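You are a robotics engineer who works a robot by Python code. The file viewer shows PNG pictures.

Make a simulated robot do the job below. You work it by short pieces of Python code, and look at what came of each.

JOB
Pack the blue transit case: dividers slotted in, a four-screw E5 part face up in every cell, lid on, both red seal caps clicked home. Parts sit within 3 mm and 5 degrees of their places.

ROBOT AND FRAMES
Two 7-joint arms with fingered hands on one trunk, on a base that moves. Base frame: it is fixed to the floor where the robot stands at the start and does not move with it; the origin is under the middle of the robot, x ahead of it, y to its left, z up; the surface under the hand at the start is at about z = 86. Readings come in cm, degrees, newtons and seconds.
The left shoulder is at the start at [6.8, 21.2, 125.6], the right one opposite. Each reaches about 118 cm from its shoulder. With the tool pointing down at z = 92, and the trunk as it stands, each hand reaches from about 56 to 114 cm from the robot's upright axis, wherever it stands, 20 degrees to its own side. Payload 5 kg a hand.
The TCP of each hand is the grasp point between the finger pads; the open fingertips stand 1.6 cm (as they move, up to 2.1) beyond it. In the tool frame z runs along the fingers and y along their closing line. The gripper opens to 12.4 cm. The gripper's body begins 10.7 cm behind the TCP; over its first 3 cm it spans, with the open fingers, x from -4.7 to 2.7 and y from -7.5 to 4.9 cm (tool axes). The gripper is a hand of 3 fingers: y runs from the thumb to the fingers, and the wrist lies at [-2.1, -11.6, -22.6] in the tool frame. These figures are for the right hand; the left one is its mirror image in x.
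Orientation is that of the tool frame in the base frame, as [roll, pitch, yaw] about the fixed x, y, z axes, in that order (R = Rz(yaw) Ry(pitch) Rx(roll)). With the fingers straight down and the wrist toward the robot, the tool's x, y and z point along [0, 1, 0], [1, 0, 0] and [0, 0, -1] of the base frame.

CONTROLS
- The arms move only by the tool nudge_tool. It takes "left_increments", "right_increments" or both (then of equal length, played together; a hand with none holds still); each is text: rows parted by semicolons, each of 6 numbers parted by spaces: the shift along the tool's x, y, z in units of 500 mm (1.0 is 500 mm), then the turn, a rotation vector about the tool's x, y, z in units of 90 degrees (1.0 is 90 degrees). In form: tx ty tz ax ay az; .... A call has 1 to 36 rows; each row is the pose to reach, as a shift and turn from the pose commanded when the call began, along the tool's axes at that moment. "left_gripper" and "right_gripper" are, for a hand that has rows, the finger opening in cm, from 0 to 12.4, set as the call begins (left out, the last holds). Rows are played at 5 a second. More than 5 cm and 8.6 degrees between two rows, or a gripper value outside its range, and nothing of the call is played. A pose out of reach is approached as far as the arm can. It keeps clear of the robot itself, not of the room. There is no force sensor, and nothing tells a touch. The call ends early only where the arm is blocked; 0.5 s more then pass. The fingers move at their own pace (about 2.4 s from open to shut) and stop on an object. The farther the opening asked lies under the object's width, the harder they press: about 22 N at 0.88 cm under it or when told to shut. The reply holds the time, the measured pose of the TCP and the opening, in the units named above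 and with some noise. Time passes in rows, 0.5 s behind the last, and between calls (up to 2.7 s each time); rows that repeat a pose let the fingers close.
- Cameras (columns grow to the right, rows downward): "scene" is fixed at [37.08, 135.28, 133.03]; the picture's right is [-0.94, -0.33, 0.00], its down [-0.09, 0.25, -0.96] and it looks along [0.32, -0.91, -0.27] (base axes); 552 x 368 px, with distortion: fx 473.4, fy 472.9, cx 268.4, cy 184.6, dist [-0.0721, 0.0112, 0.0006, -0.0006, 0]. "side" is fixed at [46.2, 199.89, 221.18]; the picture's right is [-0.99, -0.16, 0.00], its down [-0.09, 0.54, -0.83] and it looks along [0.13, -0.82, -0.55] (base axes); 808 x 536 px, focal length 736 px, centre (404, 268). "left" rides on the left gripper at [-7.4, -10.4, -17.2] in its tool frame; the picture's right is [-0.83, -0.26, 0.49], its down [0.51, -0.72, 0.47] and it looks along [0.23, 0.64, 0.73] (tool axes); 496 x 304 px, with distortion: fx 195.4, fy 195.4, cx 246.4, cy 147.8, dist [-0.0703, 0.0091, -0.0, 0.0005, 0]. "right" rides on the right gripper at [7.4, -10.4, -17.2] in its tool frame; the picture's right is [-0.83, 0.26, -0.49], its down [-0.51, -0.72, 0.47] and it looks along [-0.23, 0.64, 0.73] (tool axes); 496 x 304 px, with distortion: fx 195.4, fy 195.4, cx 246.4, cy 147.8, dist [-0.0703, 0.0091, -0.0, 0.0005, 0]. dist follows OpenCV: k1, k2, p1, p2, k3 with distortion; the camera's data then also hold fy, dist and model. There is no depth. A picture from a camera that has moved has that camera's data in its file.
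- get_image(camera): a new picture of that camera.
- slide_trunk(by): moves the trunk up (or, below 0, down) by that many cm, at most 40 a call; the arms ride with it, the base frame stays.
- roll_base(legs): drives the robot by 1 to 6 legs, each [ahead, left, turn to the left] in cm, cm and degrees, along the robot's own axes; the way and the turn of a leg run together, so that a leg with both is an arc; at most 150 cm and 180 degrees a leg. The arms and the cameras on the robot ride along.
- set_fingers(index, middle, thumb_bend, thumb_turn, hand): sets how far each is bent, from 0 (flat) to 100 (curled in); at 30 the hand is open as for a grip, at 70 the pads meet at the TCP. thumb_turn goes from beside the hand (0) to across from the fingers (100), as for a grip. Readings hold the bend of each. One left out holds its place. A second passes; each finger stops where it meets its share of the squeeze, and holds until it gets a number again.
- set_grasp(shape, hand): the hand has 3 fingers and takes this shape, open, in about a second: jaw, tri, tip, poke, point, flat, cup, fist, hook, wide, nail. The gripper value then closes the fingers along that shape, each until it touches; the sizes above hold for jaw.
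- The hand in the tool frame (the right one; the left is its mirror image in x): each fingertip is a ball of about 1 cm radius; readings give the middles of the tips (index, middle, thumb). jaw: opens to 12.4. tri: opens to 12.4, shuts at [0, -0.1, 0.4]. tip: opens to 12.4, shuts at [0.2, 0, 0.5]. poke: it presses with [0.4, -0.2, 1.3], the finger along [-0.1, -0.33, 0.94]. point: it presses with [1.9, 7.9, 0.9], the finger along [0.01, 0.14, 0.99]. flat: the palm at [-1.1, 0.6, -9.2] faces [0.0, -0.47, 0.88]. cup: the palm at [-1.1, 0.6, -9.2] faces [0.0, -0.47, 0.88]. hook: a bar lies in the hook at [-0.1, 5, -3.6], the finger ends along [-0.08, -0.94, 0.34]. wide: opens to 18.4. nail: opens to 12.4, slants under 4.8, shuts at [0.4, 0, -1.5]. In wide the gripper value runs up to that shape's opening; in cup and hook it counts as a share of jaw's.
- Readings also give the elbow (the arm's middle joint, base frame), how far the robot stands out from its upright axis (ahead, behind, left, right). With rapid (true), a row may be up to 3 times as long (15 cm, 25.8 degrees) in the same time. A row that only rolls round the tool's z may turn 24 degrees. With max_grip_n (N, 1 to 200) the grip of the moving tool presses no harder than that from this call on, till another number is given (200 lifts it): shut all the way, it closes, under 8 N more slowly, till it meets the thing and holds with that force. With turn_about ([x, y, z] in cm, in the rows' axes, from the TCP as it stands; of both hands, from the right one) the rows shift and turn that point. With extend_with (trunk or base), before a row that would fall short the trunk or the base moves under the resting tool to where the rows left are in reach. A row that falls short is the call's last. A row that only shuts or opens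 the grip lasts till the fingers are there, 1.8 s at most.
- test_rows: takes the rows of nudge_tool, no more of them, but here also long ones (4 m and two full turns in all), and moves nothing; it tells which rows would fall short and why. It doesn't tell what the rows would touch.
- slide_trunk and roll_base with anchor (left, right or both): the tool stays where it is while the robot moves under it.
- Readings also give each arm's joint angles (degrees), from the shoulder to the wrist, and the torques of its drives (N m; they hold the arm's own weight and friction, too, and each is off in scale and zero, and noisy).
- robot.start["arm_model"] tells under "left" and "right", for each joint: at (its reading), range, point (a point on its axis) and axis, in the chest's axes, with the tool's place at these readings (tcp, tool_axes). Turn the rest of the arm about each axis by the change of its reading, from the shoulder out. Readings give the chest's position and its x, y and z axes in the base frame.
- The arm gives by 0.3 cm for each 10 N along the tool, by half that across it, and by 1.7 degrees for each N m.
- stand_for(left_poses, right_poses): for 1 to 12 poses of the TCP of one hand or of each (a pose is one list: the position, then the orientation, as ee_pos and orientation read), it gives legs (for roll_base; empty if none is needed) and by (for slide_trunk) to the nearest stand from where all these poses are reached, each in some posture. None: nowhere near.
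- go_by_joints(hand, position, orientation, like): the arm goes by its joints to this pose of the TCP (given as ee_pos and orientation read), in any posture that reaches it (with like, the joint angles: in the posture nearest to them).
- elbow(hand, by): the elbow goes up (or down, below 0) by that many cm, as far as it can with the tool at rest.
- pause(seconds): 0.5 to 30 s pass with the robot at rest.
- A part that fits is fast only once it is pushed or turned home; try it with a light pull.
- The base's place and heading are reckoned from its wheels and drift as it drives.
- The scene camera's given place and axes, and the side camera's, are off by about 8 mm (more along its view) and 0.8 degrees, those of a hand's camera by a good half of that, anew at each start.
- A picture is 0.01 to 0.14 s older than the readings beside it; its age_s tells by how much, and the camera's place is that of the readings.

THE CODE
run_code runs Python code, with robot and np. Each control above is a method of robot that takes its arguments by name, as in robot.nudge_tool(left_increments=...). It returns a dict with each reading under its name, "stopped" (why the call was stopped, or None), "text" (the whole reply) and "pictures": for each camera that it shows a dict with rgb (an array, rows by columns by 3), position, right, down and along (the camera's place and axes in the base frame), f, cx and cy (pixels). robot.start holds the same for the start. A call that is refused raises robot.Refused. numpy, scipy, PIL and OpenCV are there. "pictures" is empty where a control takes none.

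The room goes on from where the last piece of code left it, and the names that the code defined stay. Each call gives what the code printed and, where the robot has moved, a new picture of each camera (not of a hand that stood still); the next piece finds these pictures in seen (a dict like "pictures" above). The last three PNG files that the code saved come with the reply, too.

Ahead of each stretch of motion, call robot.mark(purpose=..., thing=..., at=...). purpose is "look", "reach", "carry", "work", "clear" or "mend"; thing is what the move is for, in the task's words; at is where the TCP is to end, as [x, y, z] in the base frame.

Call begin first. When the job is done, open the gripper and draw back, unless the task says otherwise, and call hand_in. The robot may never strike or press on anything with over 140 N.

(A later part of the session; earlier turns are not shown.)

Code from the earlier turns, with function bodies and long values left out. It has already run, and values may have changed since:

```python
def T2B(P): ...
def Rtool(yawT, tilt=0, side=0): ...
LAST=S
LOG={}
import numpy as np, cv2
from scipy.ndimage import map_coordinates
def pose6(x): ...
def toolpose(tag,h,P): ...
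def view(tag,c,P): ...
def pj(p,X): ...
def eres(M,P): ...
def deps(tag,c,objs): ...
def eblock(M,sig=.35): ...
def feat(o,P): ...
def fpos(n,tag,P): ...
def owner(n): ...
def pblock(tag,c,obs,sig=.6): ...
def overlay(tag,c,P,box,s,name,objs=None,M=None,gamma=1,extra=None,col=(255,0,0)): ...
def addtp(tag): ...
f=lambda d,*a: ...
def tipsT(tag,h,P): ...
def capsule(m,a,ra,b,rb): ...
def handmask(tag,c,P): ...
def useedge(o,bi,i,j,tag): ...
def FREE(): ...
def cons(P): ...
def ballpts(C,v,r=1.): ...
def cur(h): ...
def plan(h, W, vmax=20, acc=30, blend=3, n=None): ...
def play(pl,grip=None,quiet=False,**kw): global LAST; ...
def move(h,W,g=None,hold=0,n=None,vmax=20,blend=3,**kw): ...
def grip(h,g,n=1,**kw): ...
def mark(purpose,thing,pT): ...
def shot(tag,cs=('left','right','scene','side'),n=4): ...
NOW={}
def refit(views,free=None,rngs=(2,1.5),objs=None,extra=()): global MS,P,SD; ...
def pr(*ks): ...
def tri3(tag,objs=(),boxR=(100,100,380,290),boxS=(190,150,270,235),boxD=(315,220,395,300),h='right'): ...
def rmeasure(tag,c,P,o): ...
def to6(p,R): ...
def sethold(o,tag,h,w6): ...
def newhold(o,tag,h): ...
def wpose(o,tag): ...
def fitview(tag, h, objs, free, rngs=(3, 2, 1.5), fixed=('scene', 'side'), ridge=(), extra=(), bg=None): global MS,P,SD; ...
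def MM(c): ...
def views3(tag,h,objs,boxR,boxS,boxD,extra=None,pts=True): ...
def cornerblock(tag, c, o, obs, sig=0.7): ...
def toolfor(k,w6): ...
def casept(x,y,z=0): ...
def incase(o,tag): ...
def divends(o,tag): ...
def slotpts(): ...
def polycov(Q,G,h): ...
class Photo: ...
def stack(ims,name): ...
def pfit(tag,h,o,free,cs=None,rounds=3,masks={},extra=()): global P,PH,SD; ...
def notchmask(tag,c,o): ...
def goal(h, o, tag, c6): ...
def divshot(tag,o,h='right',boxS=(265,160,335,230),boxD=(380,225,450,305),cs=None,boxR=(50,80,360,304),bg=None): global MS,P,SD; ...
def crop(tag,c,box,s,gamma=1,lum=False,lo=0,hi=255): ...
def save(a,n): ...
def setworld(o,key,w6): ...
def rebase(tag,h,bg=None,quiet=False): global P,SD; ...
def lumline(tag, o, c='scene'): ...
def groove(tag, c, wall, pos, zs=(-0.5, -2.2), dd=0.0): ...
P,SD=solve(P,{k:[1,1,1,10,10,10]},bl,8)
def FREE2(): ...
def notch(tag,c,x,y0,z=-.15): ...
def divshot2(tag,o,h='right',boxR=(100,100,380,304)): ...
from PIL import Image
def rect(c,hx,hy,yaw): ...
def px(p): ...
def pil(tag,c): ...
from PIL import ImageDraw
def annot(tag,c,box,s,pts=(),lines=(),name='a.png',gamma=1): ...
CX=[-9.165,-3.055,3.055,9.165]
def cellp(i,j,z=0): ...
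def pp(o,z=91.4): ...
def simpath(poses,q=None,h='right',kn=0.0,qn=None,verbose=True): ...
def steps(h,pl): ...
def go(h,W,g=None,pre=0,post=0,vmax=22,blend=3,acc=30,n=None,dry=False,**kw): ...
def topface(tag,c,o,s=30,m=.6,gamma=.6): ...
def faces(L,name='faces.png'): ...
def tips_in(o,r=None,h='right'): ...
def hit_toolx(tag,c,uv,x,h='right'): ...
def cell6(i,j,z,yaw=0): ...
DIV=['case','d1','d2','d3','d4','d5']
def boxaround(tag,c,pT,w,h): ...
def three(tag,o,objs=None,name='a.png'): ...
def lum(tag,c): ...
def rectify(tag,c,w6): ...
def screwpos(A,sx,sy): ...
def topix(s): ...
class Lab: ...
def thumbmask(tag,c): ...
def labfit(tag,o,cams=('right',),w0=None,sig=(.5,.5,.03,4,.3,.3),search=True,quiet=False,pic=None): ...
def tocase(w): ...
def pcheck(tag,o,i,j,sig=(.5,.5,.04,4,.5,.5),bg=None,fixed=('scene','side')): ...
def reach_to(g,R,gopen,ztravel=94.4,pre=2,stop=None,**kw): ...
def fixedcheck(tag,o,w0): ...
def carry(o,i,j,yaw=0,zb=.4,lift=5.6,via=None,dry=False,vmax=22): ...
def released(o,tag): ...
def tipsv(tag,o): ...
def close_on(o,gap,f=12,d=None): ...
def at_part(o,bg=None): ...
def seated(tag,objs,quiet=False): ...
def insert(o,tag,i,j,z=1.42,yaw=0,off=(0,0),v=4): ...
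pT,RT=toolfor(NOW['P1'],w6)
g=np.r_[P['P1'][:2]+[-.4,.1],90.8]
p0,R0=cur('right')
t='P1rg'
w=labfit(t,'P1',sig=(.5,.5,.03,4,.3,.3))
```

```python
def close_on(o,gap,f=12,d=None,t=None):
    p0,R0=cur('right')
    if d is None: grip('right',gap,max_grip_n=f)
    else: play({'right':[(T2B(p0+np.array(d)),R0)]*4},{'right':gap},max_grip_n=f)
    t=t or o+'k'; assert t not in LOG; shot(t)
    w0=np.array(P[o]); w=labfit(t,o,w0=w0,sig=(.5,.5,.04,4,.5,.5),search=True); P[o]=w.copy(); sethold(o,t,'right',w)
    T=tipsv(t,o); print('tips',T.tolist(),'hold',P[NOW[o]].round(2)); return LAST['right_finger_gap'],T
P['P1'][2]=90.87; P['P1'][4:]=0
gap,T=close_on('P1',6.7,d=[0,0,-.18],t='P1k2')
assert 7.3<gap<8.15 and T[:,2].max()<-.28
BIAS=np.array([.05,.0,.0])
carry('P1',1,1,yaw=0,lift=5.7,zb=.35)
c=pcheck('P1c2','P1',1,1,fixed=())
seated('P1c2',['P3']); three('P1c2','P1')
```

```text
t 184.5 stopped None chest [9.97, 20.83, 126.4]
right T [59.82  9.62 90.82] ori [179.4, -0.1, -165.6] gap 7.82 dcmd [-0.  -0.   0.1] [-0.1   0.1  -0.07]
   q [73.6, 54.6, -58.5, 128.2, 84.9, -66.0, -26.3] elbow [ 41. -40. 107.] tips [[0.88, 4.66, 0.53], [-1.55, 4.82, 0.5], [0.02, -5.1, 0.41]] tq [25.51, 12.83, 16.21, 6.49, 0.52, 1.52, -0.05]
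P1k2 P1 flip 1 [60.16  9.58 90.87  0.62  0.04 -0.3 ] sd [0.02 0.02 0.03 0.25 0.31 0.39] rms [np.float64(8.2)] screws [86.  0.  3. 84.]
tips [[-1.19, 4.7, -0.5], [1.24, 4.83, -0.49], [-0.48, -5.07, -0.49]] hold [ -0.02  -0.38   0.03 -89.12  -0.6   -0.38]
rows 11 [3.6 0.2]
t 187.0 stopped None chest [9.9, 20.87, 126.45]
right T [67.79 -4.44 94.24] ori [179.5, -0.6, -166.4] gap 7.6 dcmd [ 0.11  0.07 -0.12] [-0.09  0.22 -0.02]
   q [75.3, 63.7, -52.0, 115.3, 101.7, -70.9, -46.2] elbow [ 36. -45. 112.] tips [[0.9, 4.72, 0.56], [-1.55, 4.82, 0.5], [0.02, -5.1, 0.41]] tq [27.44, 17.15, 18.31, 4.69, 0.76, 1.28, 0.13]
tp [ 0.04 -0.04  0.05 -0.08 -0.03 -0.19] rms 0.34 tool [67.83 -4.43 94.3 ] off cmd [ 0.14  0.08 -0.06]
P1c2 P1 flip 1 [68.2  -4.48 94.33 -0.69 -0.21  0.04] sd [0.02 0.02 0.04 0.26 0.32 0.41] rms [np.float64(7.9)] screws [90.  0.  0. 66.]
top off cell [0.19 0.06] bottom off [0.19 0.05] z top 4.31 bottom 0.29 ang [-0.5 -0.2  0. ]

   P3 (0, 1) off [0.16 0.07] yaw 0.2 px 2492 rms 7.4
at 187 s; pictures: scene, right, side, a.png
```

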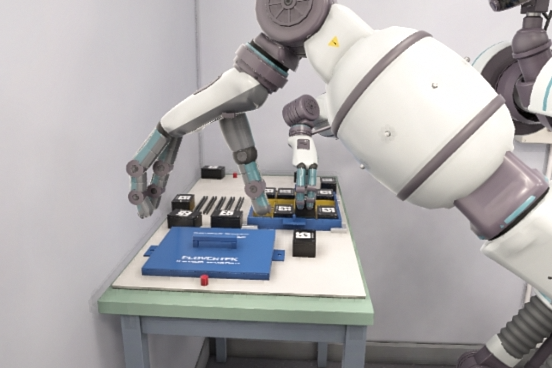

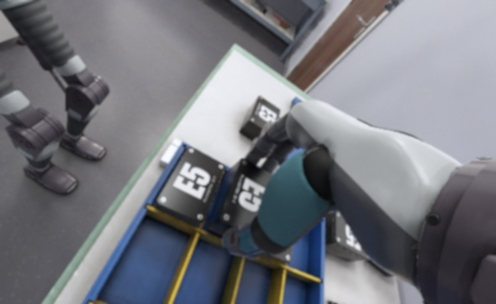

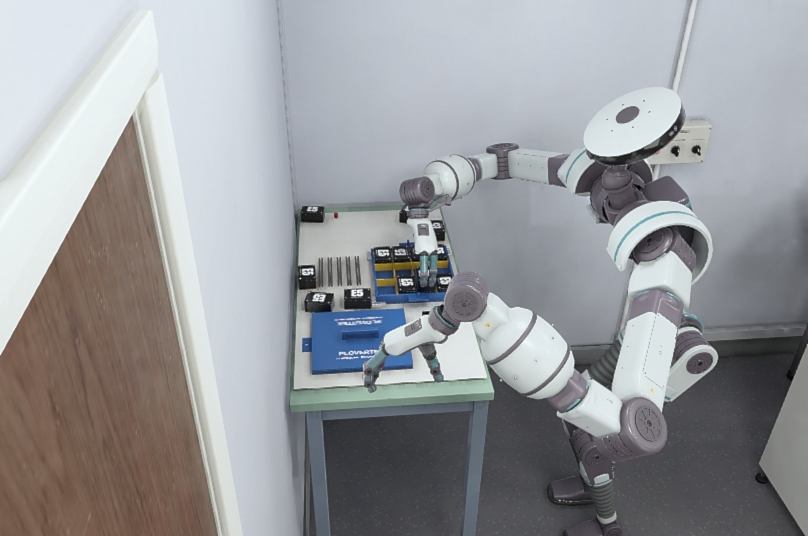

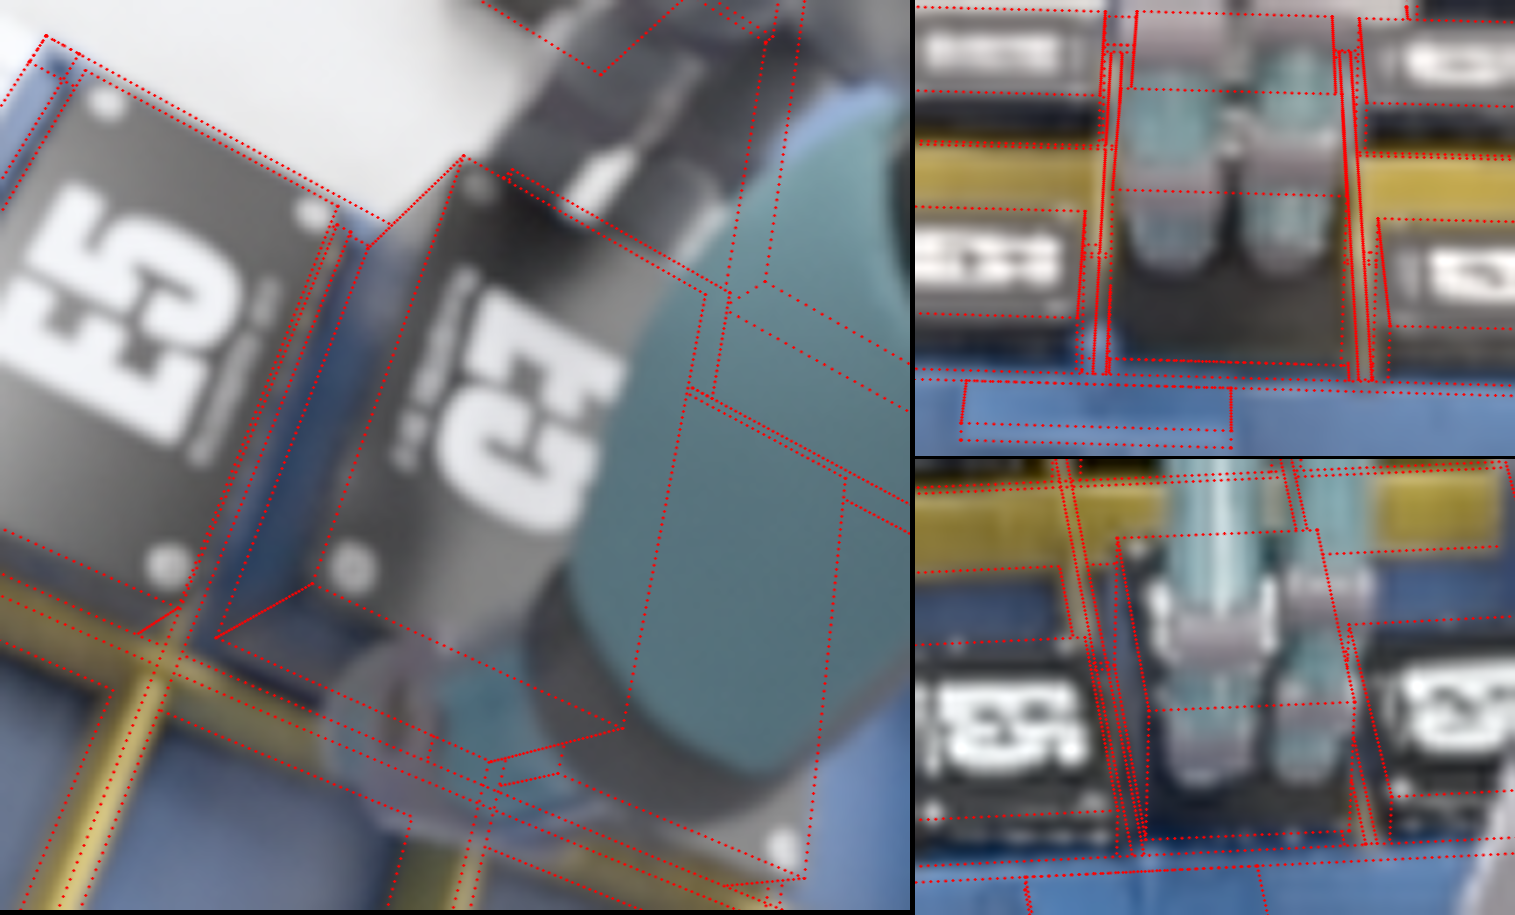

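```python
p0,R0=cur('right')
g=goal('right','P1','P1c2',[CX[1],8.78,3.6,0,0,0])
d=np.array([-.12,-.1,0])
play({'right':[(T2B(p0+d),g[1]),(T2B(p0+d-[0,0,.3]),g[1]),(T2B(p0+d-[0,0,.75]),g[1])]})
c=pcheck('P1c3','P1',1,1,fixed=(),sig=(.5,.5,.1,4,1.5,1.5)); print(P[NOW['P1']])
seated('P1c3',['P3']);
```

```text
t 187.9 stopped None chest [9.91, 20.87, 126.45]
right T [67.58 -4.65 93.71] ori [179.1, -0.5, -165.9] gap 7.6 dcmd [ 0.02 -0.04  0.1 ] [ 0.09  0.15 -0.02]
   q [74.4, 64.0, -51.9, 115.2, 102.2, -70.3, -47.5] elbow [ 36. -45. 112.] tips [[0.9, 4.72, 0.56], [-1.55, 4.82, 0.5], [0.02, -5.1, 0.41]] tq [26.01, 17.22, 17.87, 5.69, 0.77, 0.99, 0.02]
tp [-0.03  0.04 -0.04 -0.05  0.11 -0.1 ] rms 0.31 tool [67.6  -4.61 93.75] off cmd [0.04 0.   0.14]
P1c3 P1 flip 1 [68.   -4.64 93.77 -0.05  0.32  0.51] sd [0.03 0.04 0.07 0.28 0.5  0.68] rms [np.float64(7.8)] screws [88.  0.  2. 64.]
top off cell [-0.01 -0.1 ] bottom off [-0.05 -0.08] z top 3.75 bottom -0.27 ang [0.2 0.3 0.5]

[ -0.02  -0.4    0.02 -89.28  -0.6   -0.07]
   P3 (0, 1) off [0.17 0.07] yaw 0.1 px 2500 rms 7.5
at 188 s; pictures: scene, right, side
```

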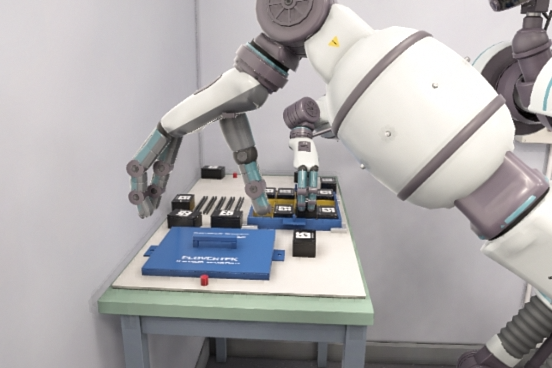

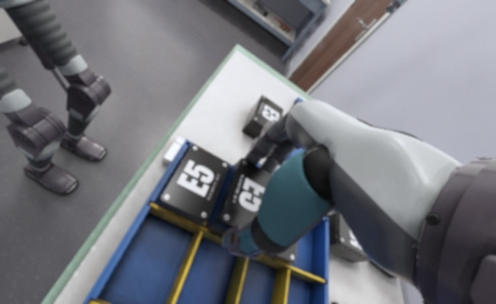

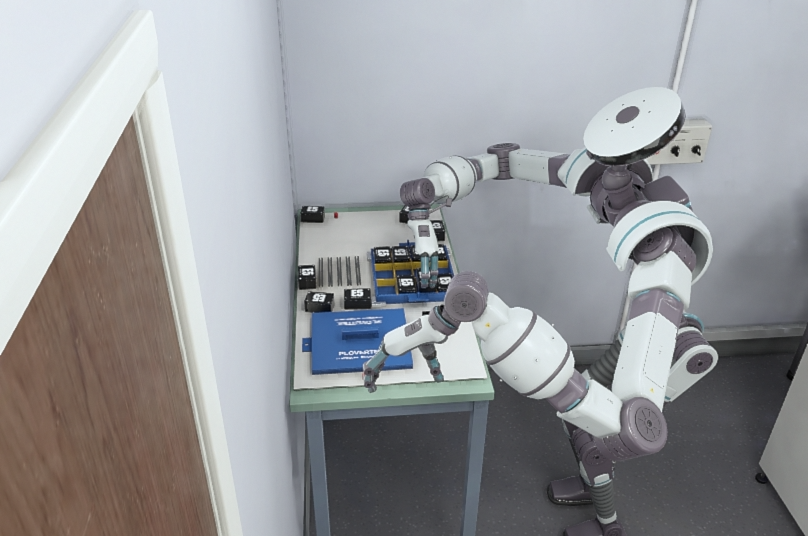

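```python
p0,R0=cur('right')
go('right',[(p0+[.03,.06,-2.13],R0)],vmax=3.5)
c=pcheck('P1in3','P1',1,1,fixed=(),sig=(.5,.5,.06,4,.7,.7)); print(P[NOW['P1']])
seated('P1in3',['P3']);
```

```text
rows 4 [0.6 0. ]
t 189.0 stopped None chest [9.92, 20.89, 126.45]
right T [67.67 -4.51 91.77] ori [179.2, -0.4, -166.0] gap 7.57 dcmd [0.08 0.04 0.29] [-0.01  0.05 -0.12]
   q [72.9, 63.7, -52.3, 114.7, 101.0, -69.1, -48.4] elbow [ 36. -45. 111.] tips [[0.83, 4.71, 0.5], [-1.6, 4.6, 0.45], [-0.25, -4.91, 0.41]] tq [21.91, 18.41, 13.63, 6.2, 1.15, -0.31, 0.25]
tp [ 0.05 -0.05  0.07 -0.11  0.09 -0.31] rms 0.44 tool [67.76 -4.55 91.87] off cmd [ 0.17 -0.01  0.38]
P1in3 P1 flip 1 [68.08 -4.46 91.86  4.05  0.08  0.77] sd [0.04 0.05 0.06 1.18 0.65 0.67] rms [np.float64(11.1)] screws [   0.    0. -122.   29.]
top off cell [0.07 0.07] bottom off [0.01 0.07] z top 1.84 bottom -2.17 ang [4.3 0.1 0.8]

[  0.09  -0.32   0.   -84.94  -0.69   0.34]
   P3 (0, 1) off [-0.15  0.05] yaw -0.0 px 2834 rms 7.9
at 189 s; pictures: scene, right, side
```

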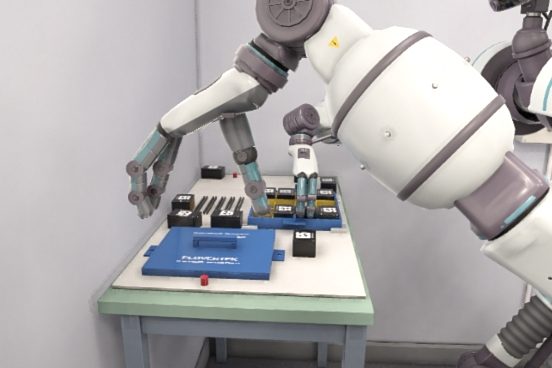

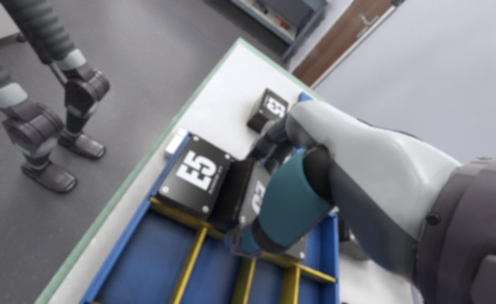

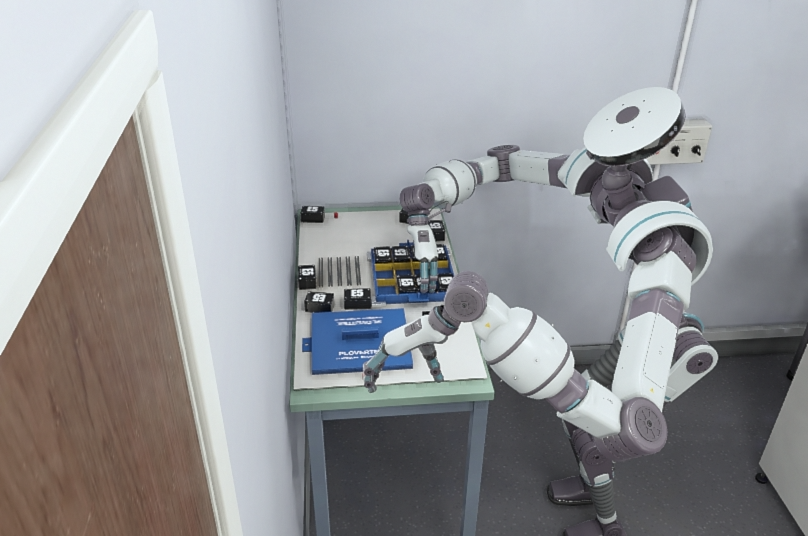

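```python
ims=[annot(t,'right',(170,120,310,270),6,name=None,gamma=.6) for t in('P1c3','P1in3')]
im2=[annot(t,'scene',(270,170,345,235),11,name=None,gamma=.7) for t in('P1c3','P1in3')]
im=Image.new('RGB',(1690,1620))
for i in(0,1): im.paste(ims[i],(i*845,0)); im.paste(im2[i],(i*845,903))
im.save('a.png')
ims=[annot(t,'side',(395,245,460,310),13,name=None,gamma=.7) for t in('P1c3','P1in3')]
im=Image.new('RGB',(1695,845)); [im.paste(ims[i],(i*850,0)) for i in(0,1)]; im.save('b.png')
```

```text
at 189 s; pictures: a.png, b.png
```

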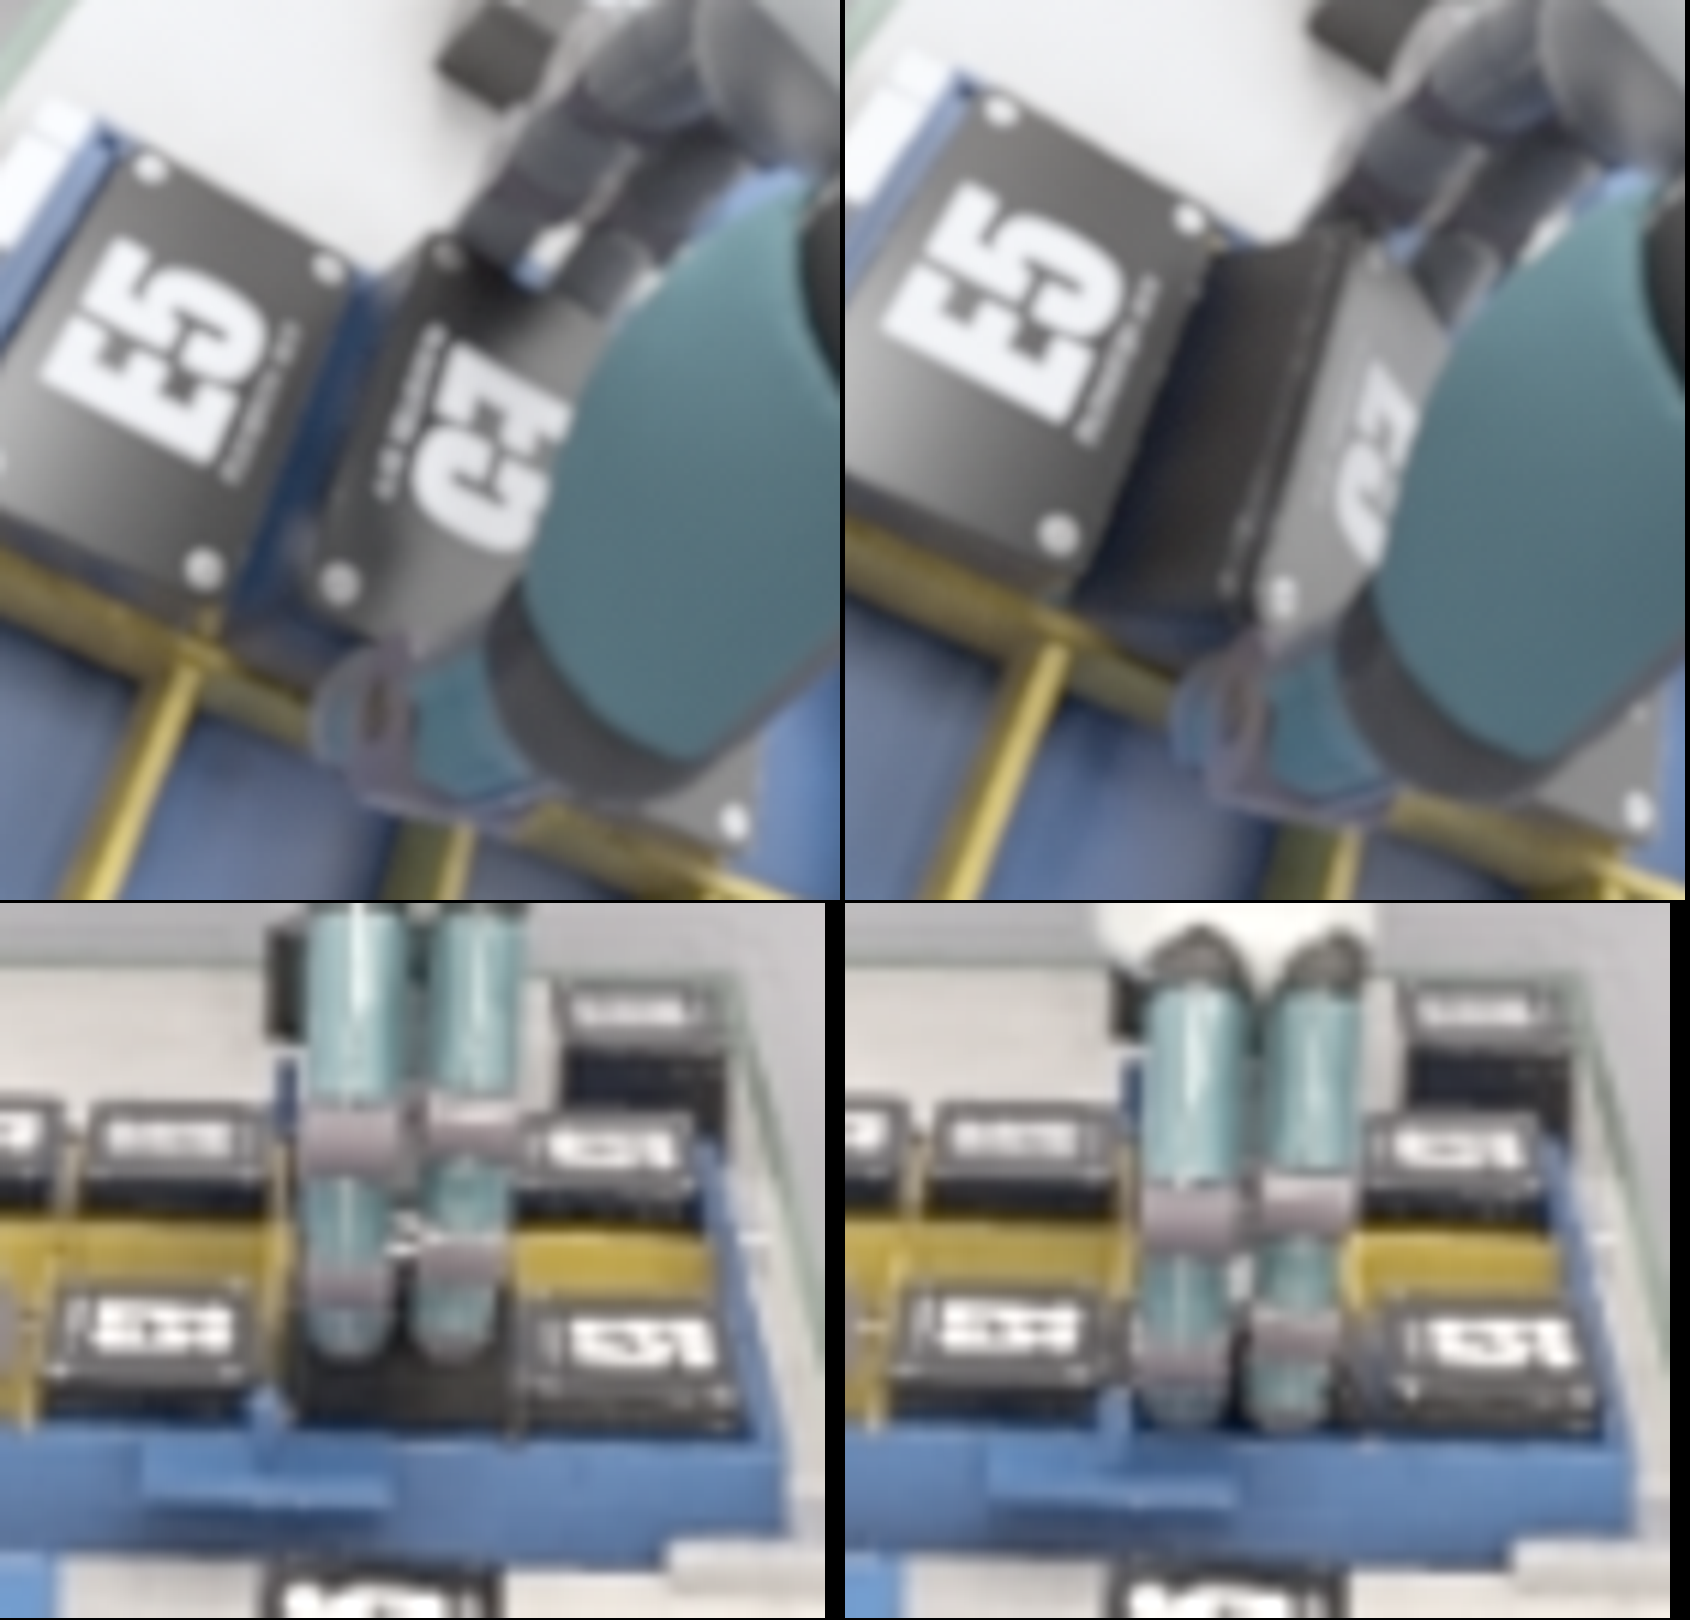

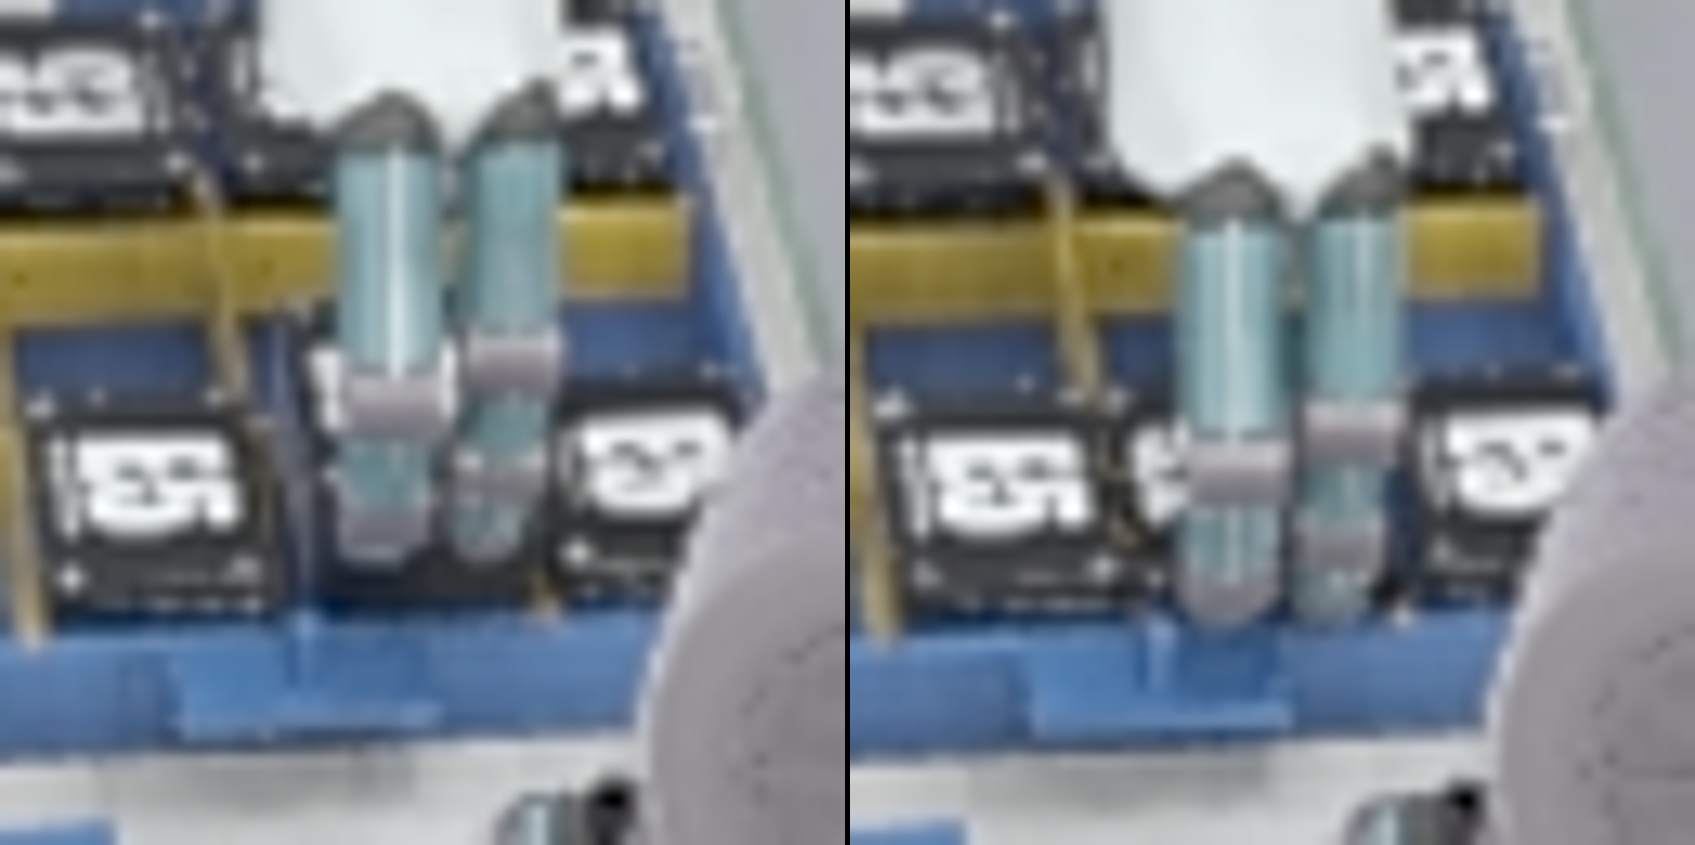

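```python
res=[]
for z in(1.8,2.4):
    for ry in(15,25,35):
        w0=cell6(1,1,z); w0[5]=ry
        best=min(((np.abs(Lab('P1in3','right',w0+[dx,dy,0,0,0,0],1).res(w0+[dx,dy,0,0,0,0])).mean(),dx,dy) for dx in(-.3,0,.3,.6,.9,1.2) for dy in(-.6,-.3,0,.3,.6)))
        w=labfit('P1in3','P1',w0=w0+[best[1],best[2],0,0,0,0],sig=(1,.3,1,4,4,10),search=False,quiet=True); L=Lab('P1in3','right',w,1); L.reweight(w); res.append((L.rms/L.co[0],w)); print(z,ry,round(L.rms,1),tocase(w),L.co[:5].round())
w=min(res,key=lambda r:abs(r[0]))[1]; Image.fromarray(Lab('P1in3','right',w,1).pic(w)).save('b.png')
sethold('P1','P1in3','right',w); three('P1in3','P1'); print(tipsv('P1in3','P1').tolist())
for o in['d1','d5','d3','d2','d4']: print(o,tocase(wpose(o,'P1in3')))
```

```text
1.8 15 10.9 [-3.26  9.16  1.54  8.02  6.65 21.99] [ 22.  -7.  -8. -55. 219.]
1.8 25 7.7 [-1.86  8.89  1.74  0.35  1.11 31.41] [109.  91.   0.   0. -45.]
1.8 35 7.7 [-1.85  8.91  1.72  0.43  1.27 31.6 ] [109.  91.   0.   0. -45.]
2.4 15 7.7 [-1.96  8.76  1.96 -0.04  0.24 31.21] [109.  90.   0.   0. -43.]
2.4 25 7.7 [-1.98  8.73  2.   -0.19  0.05 31.28] [109.  91.   0.   0. -43.]
2.4 35 7.7 [-1.99  8.73  2.01 -0.12  0.17 31.62] [109.  90.   0.   0. -42.]
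[[-1.67, 4.59, -1.5], [0.38, 4.44, -0.21], [-0.95, -5.05, -0.9]]
d1 [ 0.   -0.16 -0.05  0.05  0.    0.  ]
d5 [-6.07 -0.15  0.06 -0.31  0.    0.  ]
d3 [ 6.07 -0.16  0.01  0.01  0.    0.  ]
d2 [ 0.    4.4  -0.03 90.    0.    0.  ]
d4 [-0.   -4.39 -0.03 90.    0.    0.  ]
at 189 s; pictures: b.png, a.png
```

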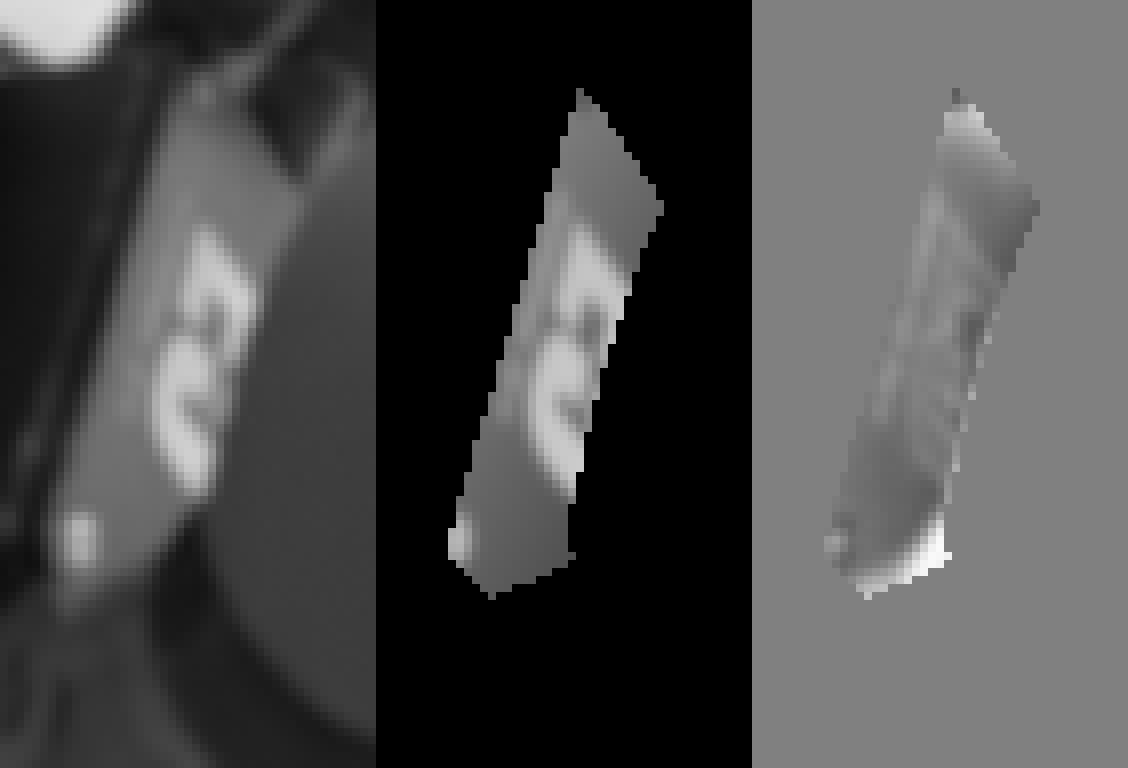

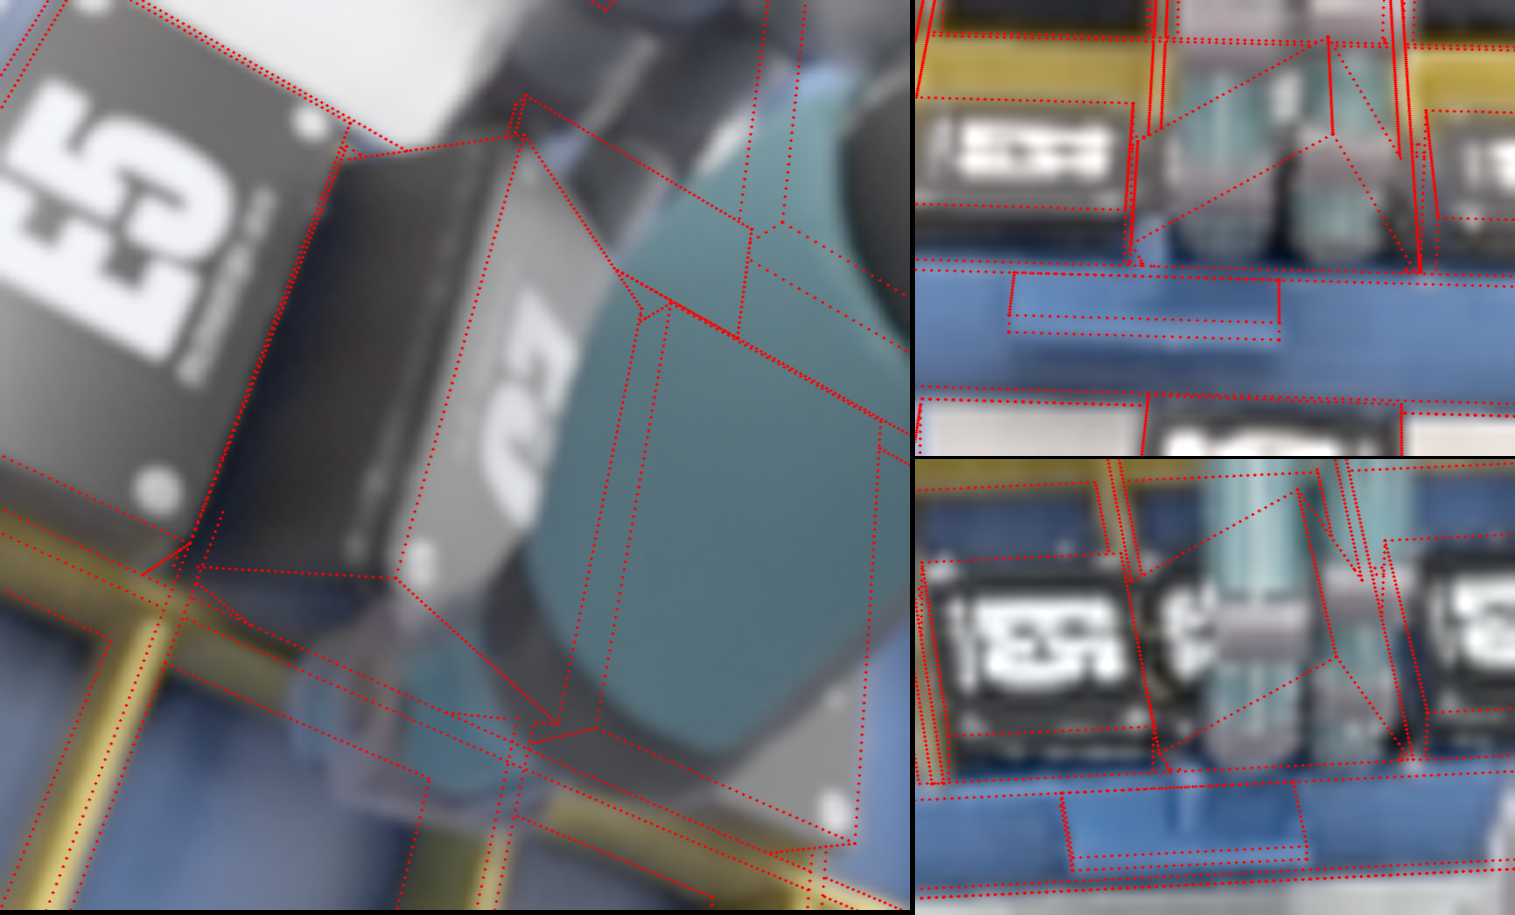

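```python
p0,R0=cur('right')
mark('mend','E5 part',p0+[0,0,3.8])
go('right',[(p0+[0,0,1.0],R0,3),(p0+[0,0,3.8],R0)],vmax=5)
t='P1u'; shot(t); rebase(t,'right',bg=DIV)
w=labfit(t,'P1',sig=(.5,.3,.15,4,4,10),search=False,pic='b.png'); print(tocase(w)); sethold('P1',t,'right',w); print(tipsv(t,'P1').tolist())
three(t,'P1'); seated(t,['P3']);
```

```text
rows 5 [0.9 0. ]
t 190.4 stopped None chest [9.91, 20.87, 126.45]
right T [67.53 -4.62 95.56] ori [179.1, -0.5, -165.9] gap 7.57 dcmd [-0.06 -0.07  0.28] [ 0.09  0.15 -0.02]
   q [75.1, 64.1, -50.5, 115.7, 103.0, -71.9, -46.5] elbow [ 36. -45. 112.] tips [[0.92, 4.58, 0.52], [-1.51, 4.72, 0.51], [0.05, -5.03, 0.41]] tq [26.61, 17.69, 18.28, 4.04, 0.93, 1.06, 0.22]
tp [ 0.07  0.01 -0.03 -0.03 -0.05 -0.27] rms 0.32 tool [67.58 -4.67 95.49] off cmd [-0.01 -0.13  0.21]
P1u P1 flip 1 [68.78 -4.61 95.39 -1.44  1.42 28.66] sd [0.06 0.08 0.12 0.47 0.78 1.02] rms [np.float64(6.7)] screws [119.   0.   0.  -6.]
[-2.29  8.71  5.37 -1.24  1.42 28.66]
[[-1.71, 4.46, -1.45], [0.43, 4.64, -0.29], [-0.9, -5.13, -0.79]]
   P3 (0, 1) off [0.06 0.03] yaw 0.4 px 2248 rms 7.1
at 190 s; pictures: scene, right, side, b.png, a.png
```

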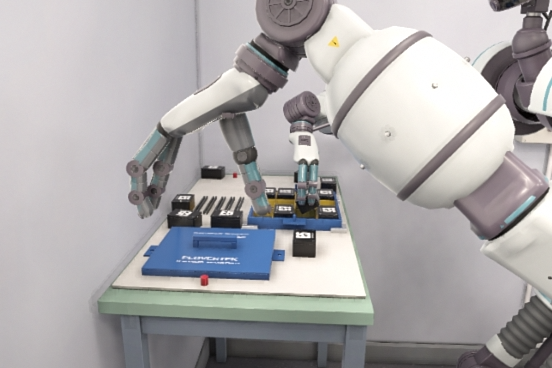

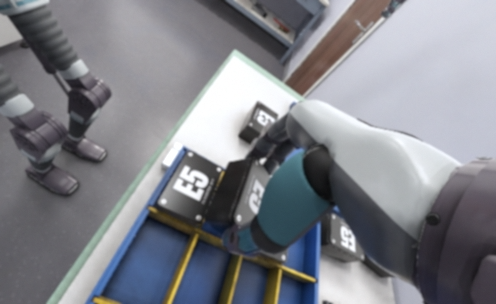

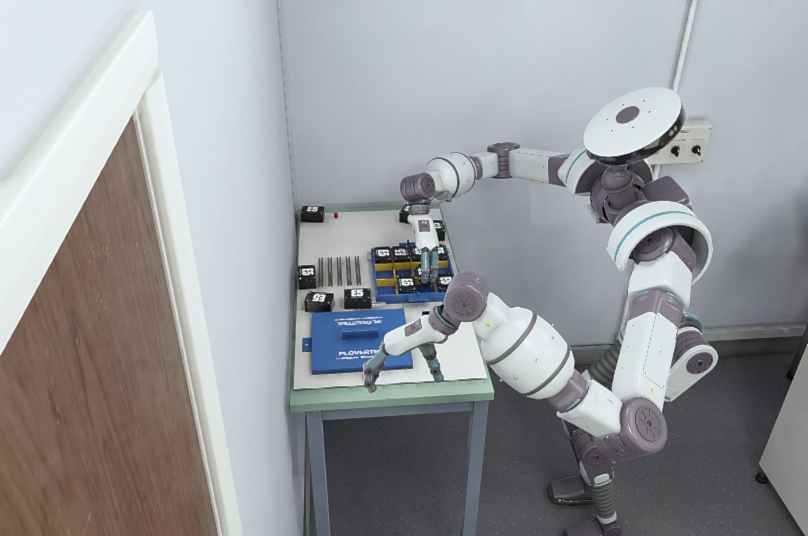

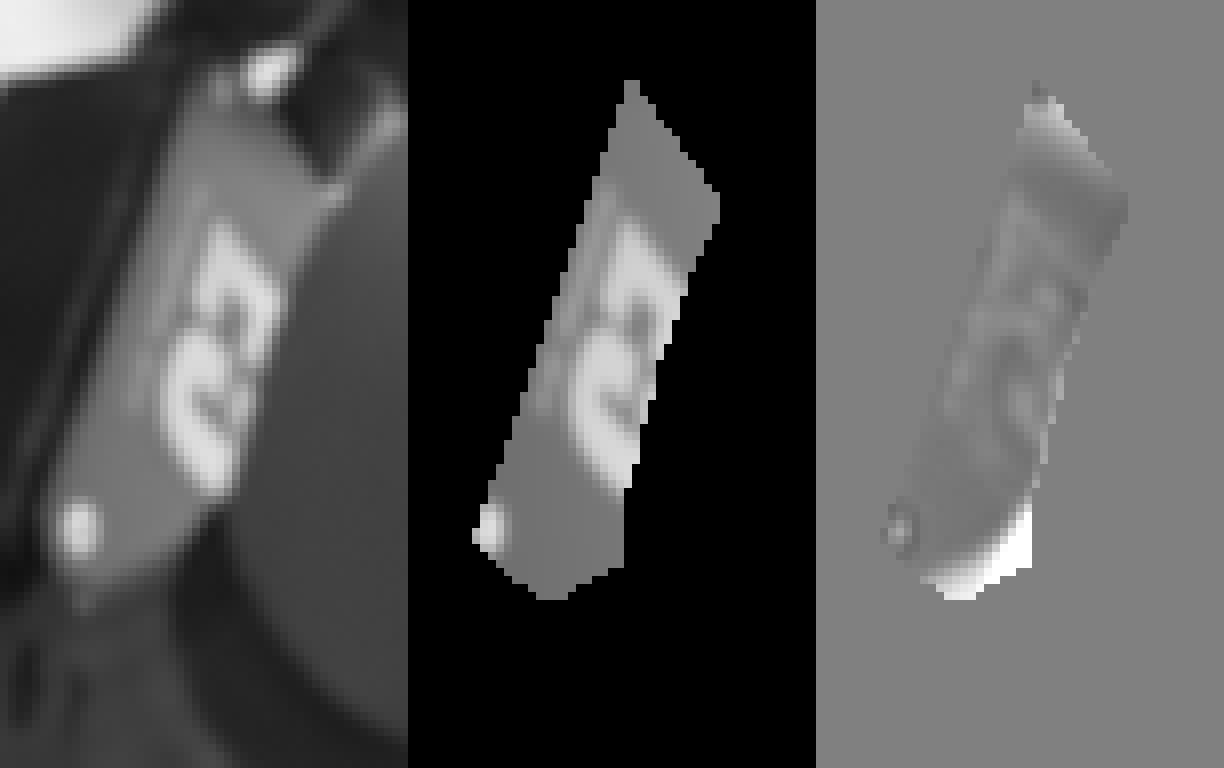

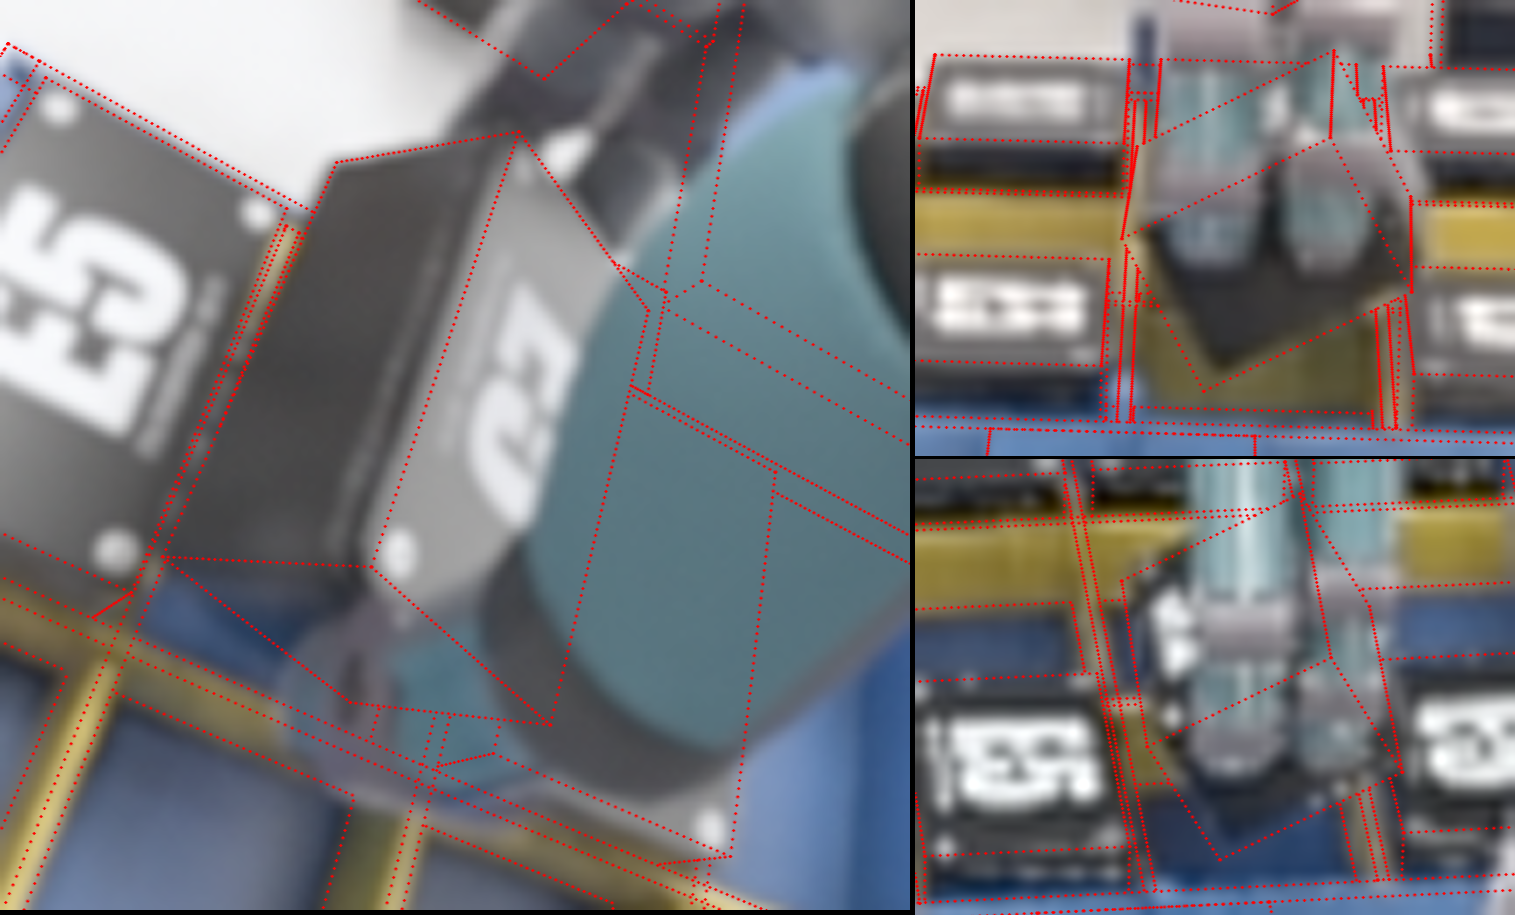

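```python
def endface(tag,o,cam='scene',s=40,w=None,gamma=.6,zr=(-5.2,.3)):
    # rectify the plane of the part's +v end face, in case axes
    V=view(tag,cam,P); c=tocase(wpose(o,tag) if w is None else w); i=int(np.argmin(np.abs(np.array(CX)-c[0])))
    X,Z=np.meshgrid(np.arange(4.2,-4.2,-1/s),np.arange(5,-1.2,-1/s)); pc,Rc=pose6(P['case'])
    pts=pc+np.c_[CX[i]+X.ravel(),0*X.ravel()+c[1]+3.97,Z.ravel()]@Rc.T; uv=pj(V,pts); a=LOG[tag][cam]['f32']
    out=np.stack([map_coordinates(a[...,k],[uv[:,1],uv[:,0]],order=3) for k in range(3)],-1).reshape(*X.shape,3)
    im=Image.fromarray((255*np.clip(out/255,0,1)**gamma).astype(np.uint8)); d=ImageDraw.Draw(im)
    p,R=pose6(c); C=p+np.array([[2.62,0,0],[2.62,0,-4.02],[-2.62,0,-4.02],[-2.62,0,0]])@R.T+[0,0,0]; e=R[:,1]*3.97*np.sign(R[1,1]); C=C+e
    Q=[((4.2-(x-CX[i]))*s,(5-z)*s) for x,y,z in C]
    for a_,b_ in zip(Q,Q[1:]+Q[:1]):
        for t in np.linspace(0,1,14): x,y=np.array(a_)*(1-t)+np.array(b_)*t; d.point([(x,y)],fill=(255,0,0)); d.point([(x,y+1)],fill=(255,0,0))
    for x in(-3.205,-2.905,2.905,3.205): d.line([((4.2-x)*s,5*s),((4.2-x)*s,5.3*s)],fill=(0,255,0))
    d.text((2,2),tag,fill=(255,255,0)); return im
L=[('P12c','P12'),('P3c','P3'),('P1c','P1'),('P1c2','P1'),('P1c3','P1'),('P11c','P11'),('P8c','P8'),('P13c2','P13')]
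for t,o in L: print(t,tocase(wpose(o,t)))
ims=[endface(t,o) for t,o in L]; W,H=ims[0].size
im=Image.new('RGB',(W*4,H*2)); [im.paste(a,((i%4)*W,(i//4)*H)) for i,a in enumerate(ims)]; im.resize((int(W*5.6),int(H*2.8)),Image.BICUBIC).save('a.png')
```

```text
P12c [ 3.16  8.73  4.52 -0.06  0.11  0.24]
P3c [-9.2   8.75  4.54 -0.14 -0.19 -0.04]
P1c [-3.09  8.66  4.57 -0.03 -0.41 -0.31]
P1c2 [-2.86  8.84  4.31 -0.49 -0.21  0.04]
P1c3 [-3.07  8.68  3.75  0.15  0.32  0.51]
P11c [ -2.98  -8.69   4.38 179.73   0.6    0.05]
P8c [-9.21 -8.84  4.27 -0.6  -0.32 -0.36]
P13c2 [ 3.11 -8.77  4.22  0.81 -0.11  0.33]
at 190 s; pictures: a.png
```

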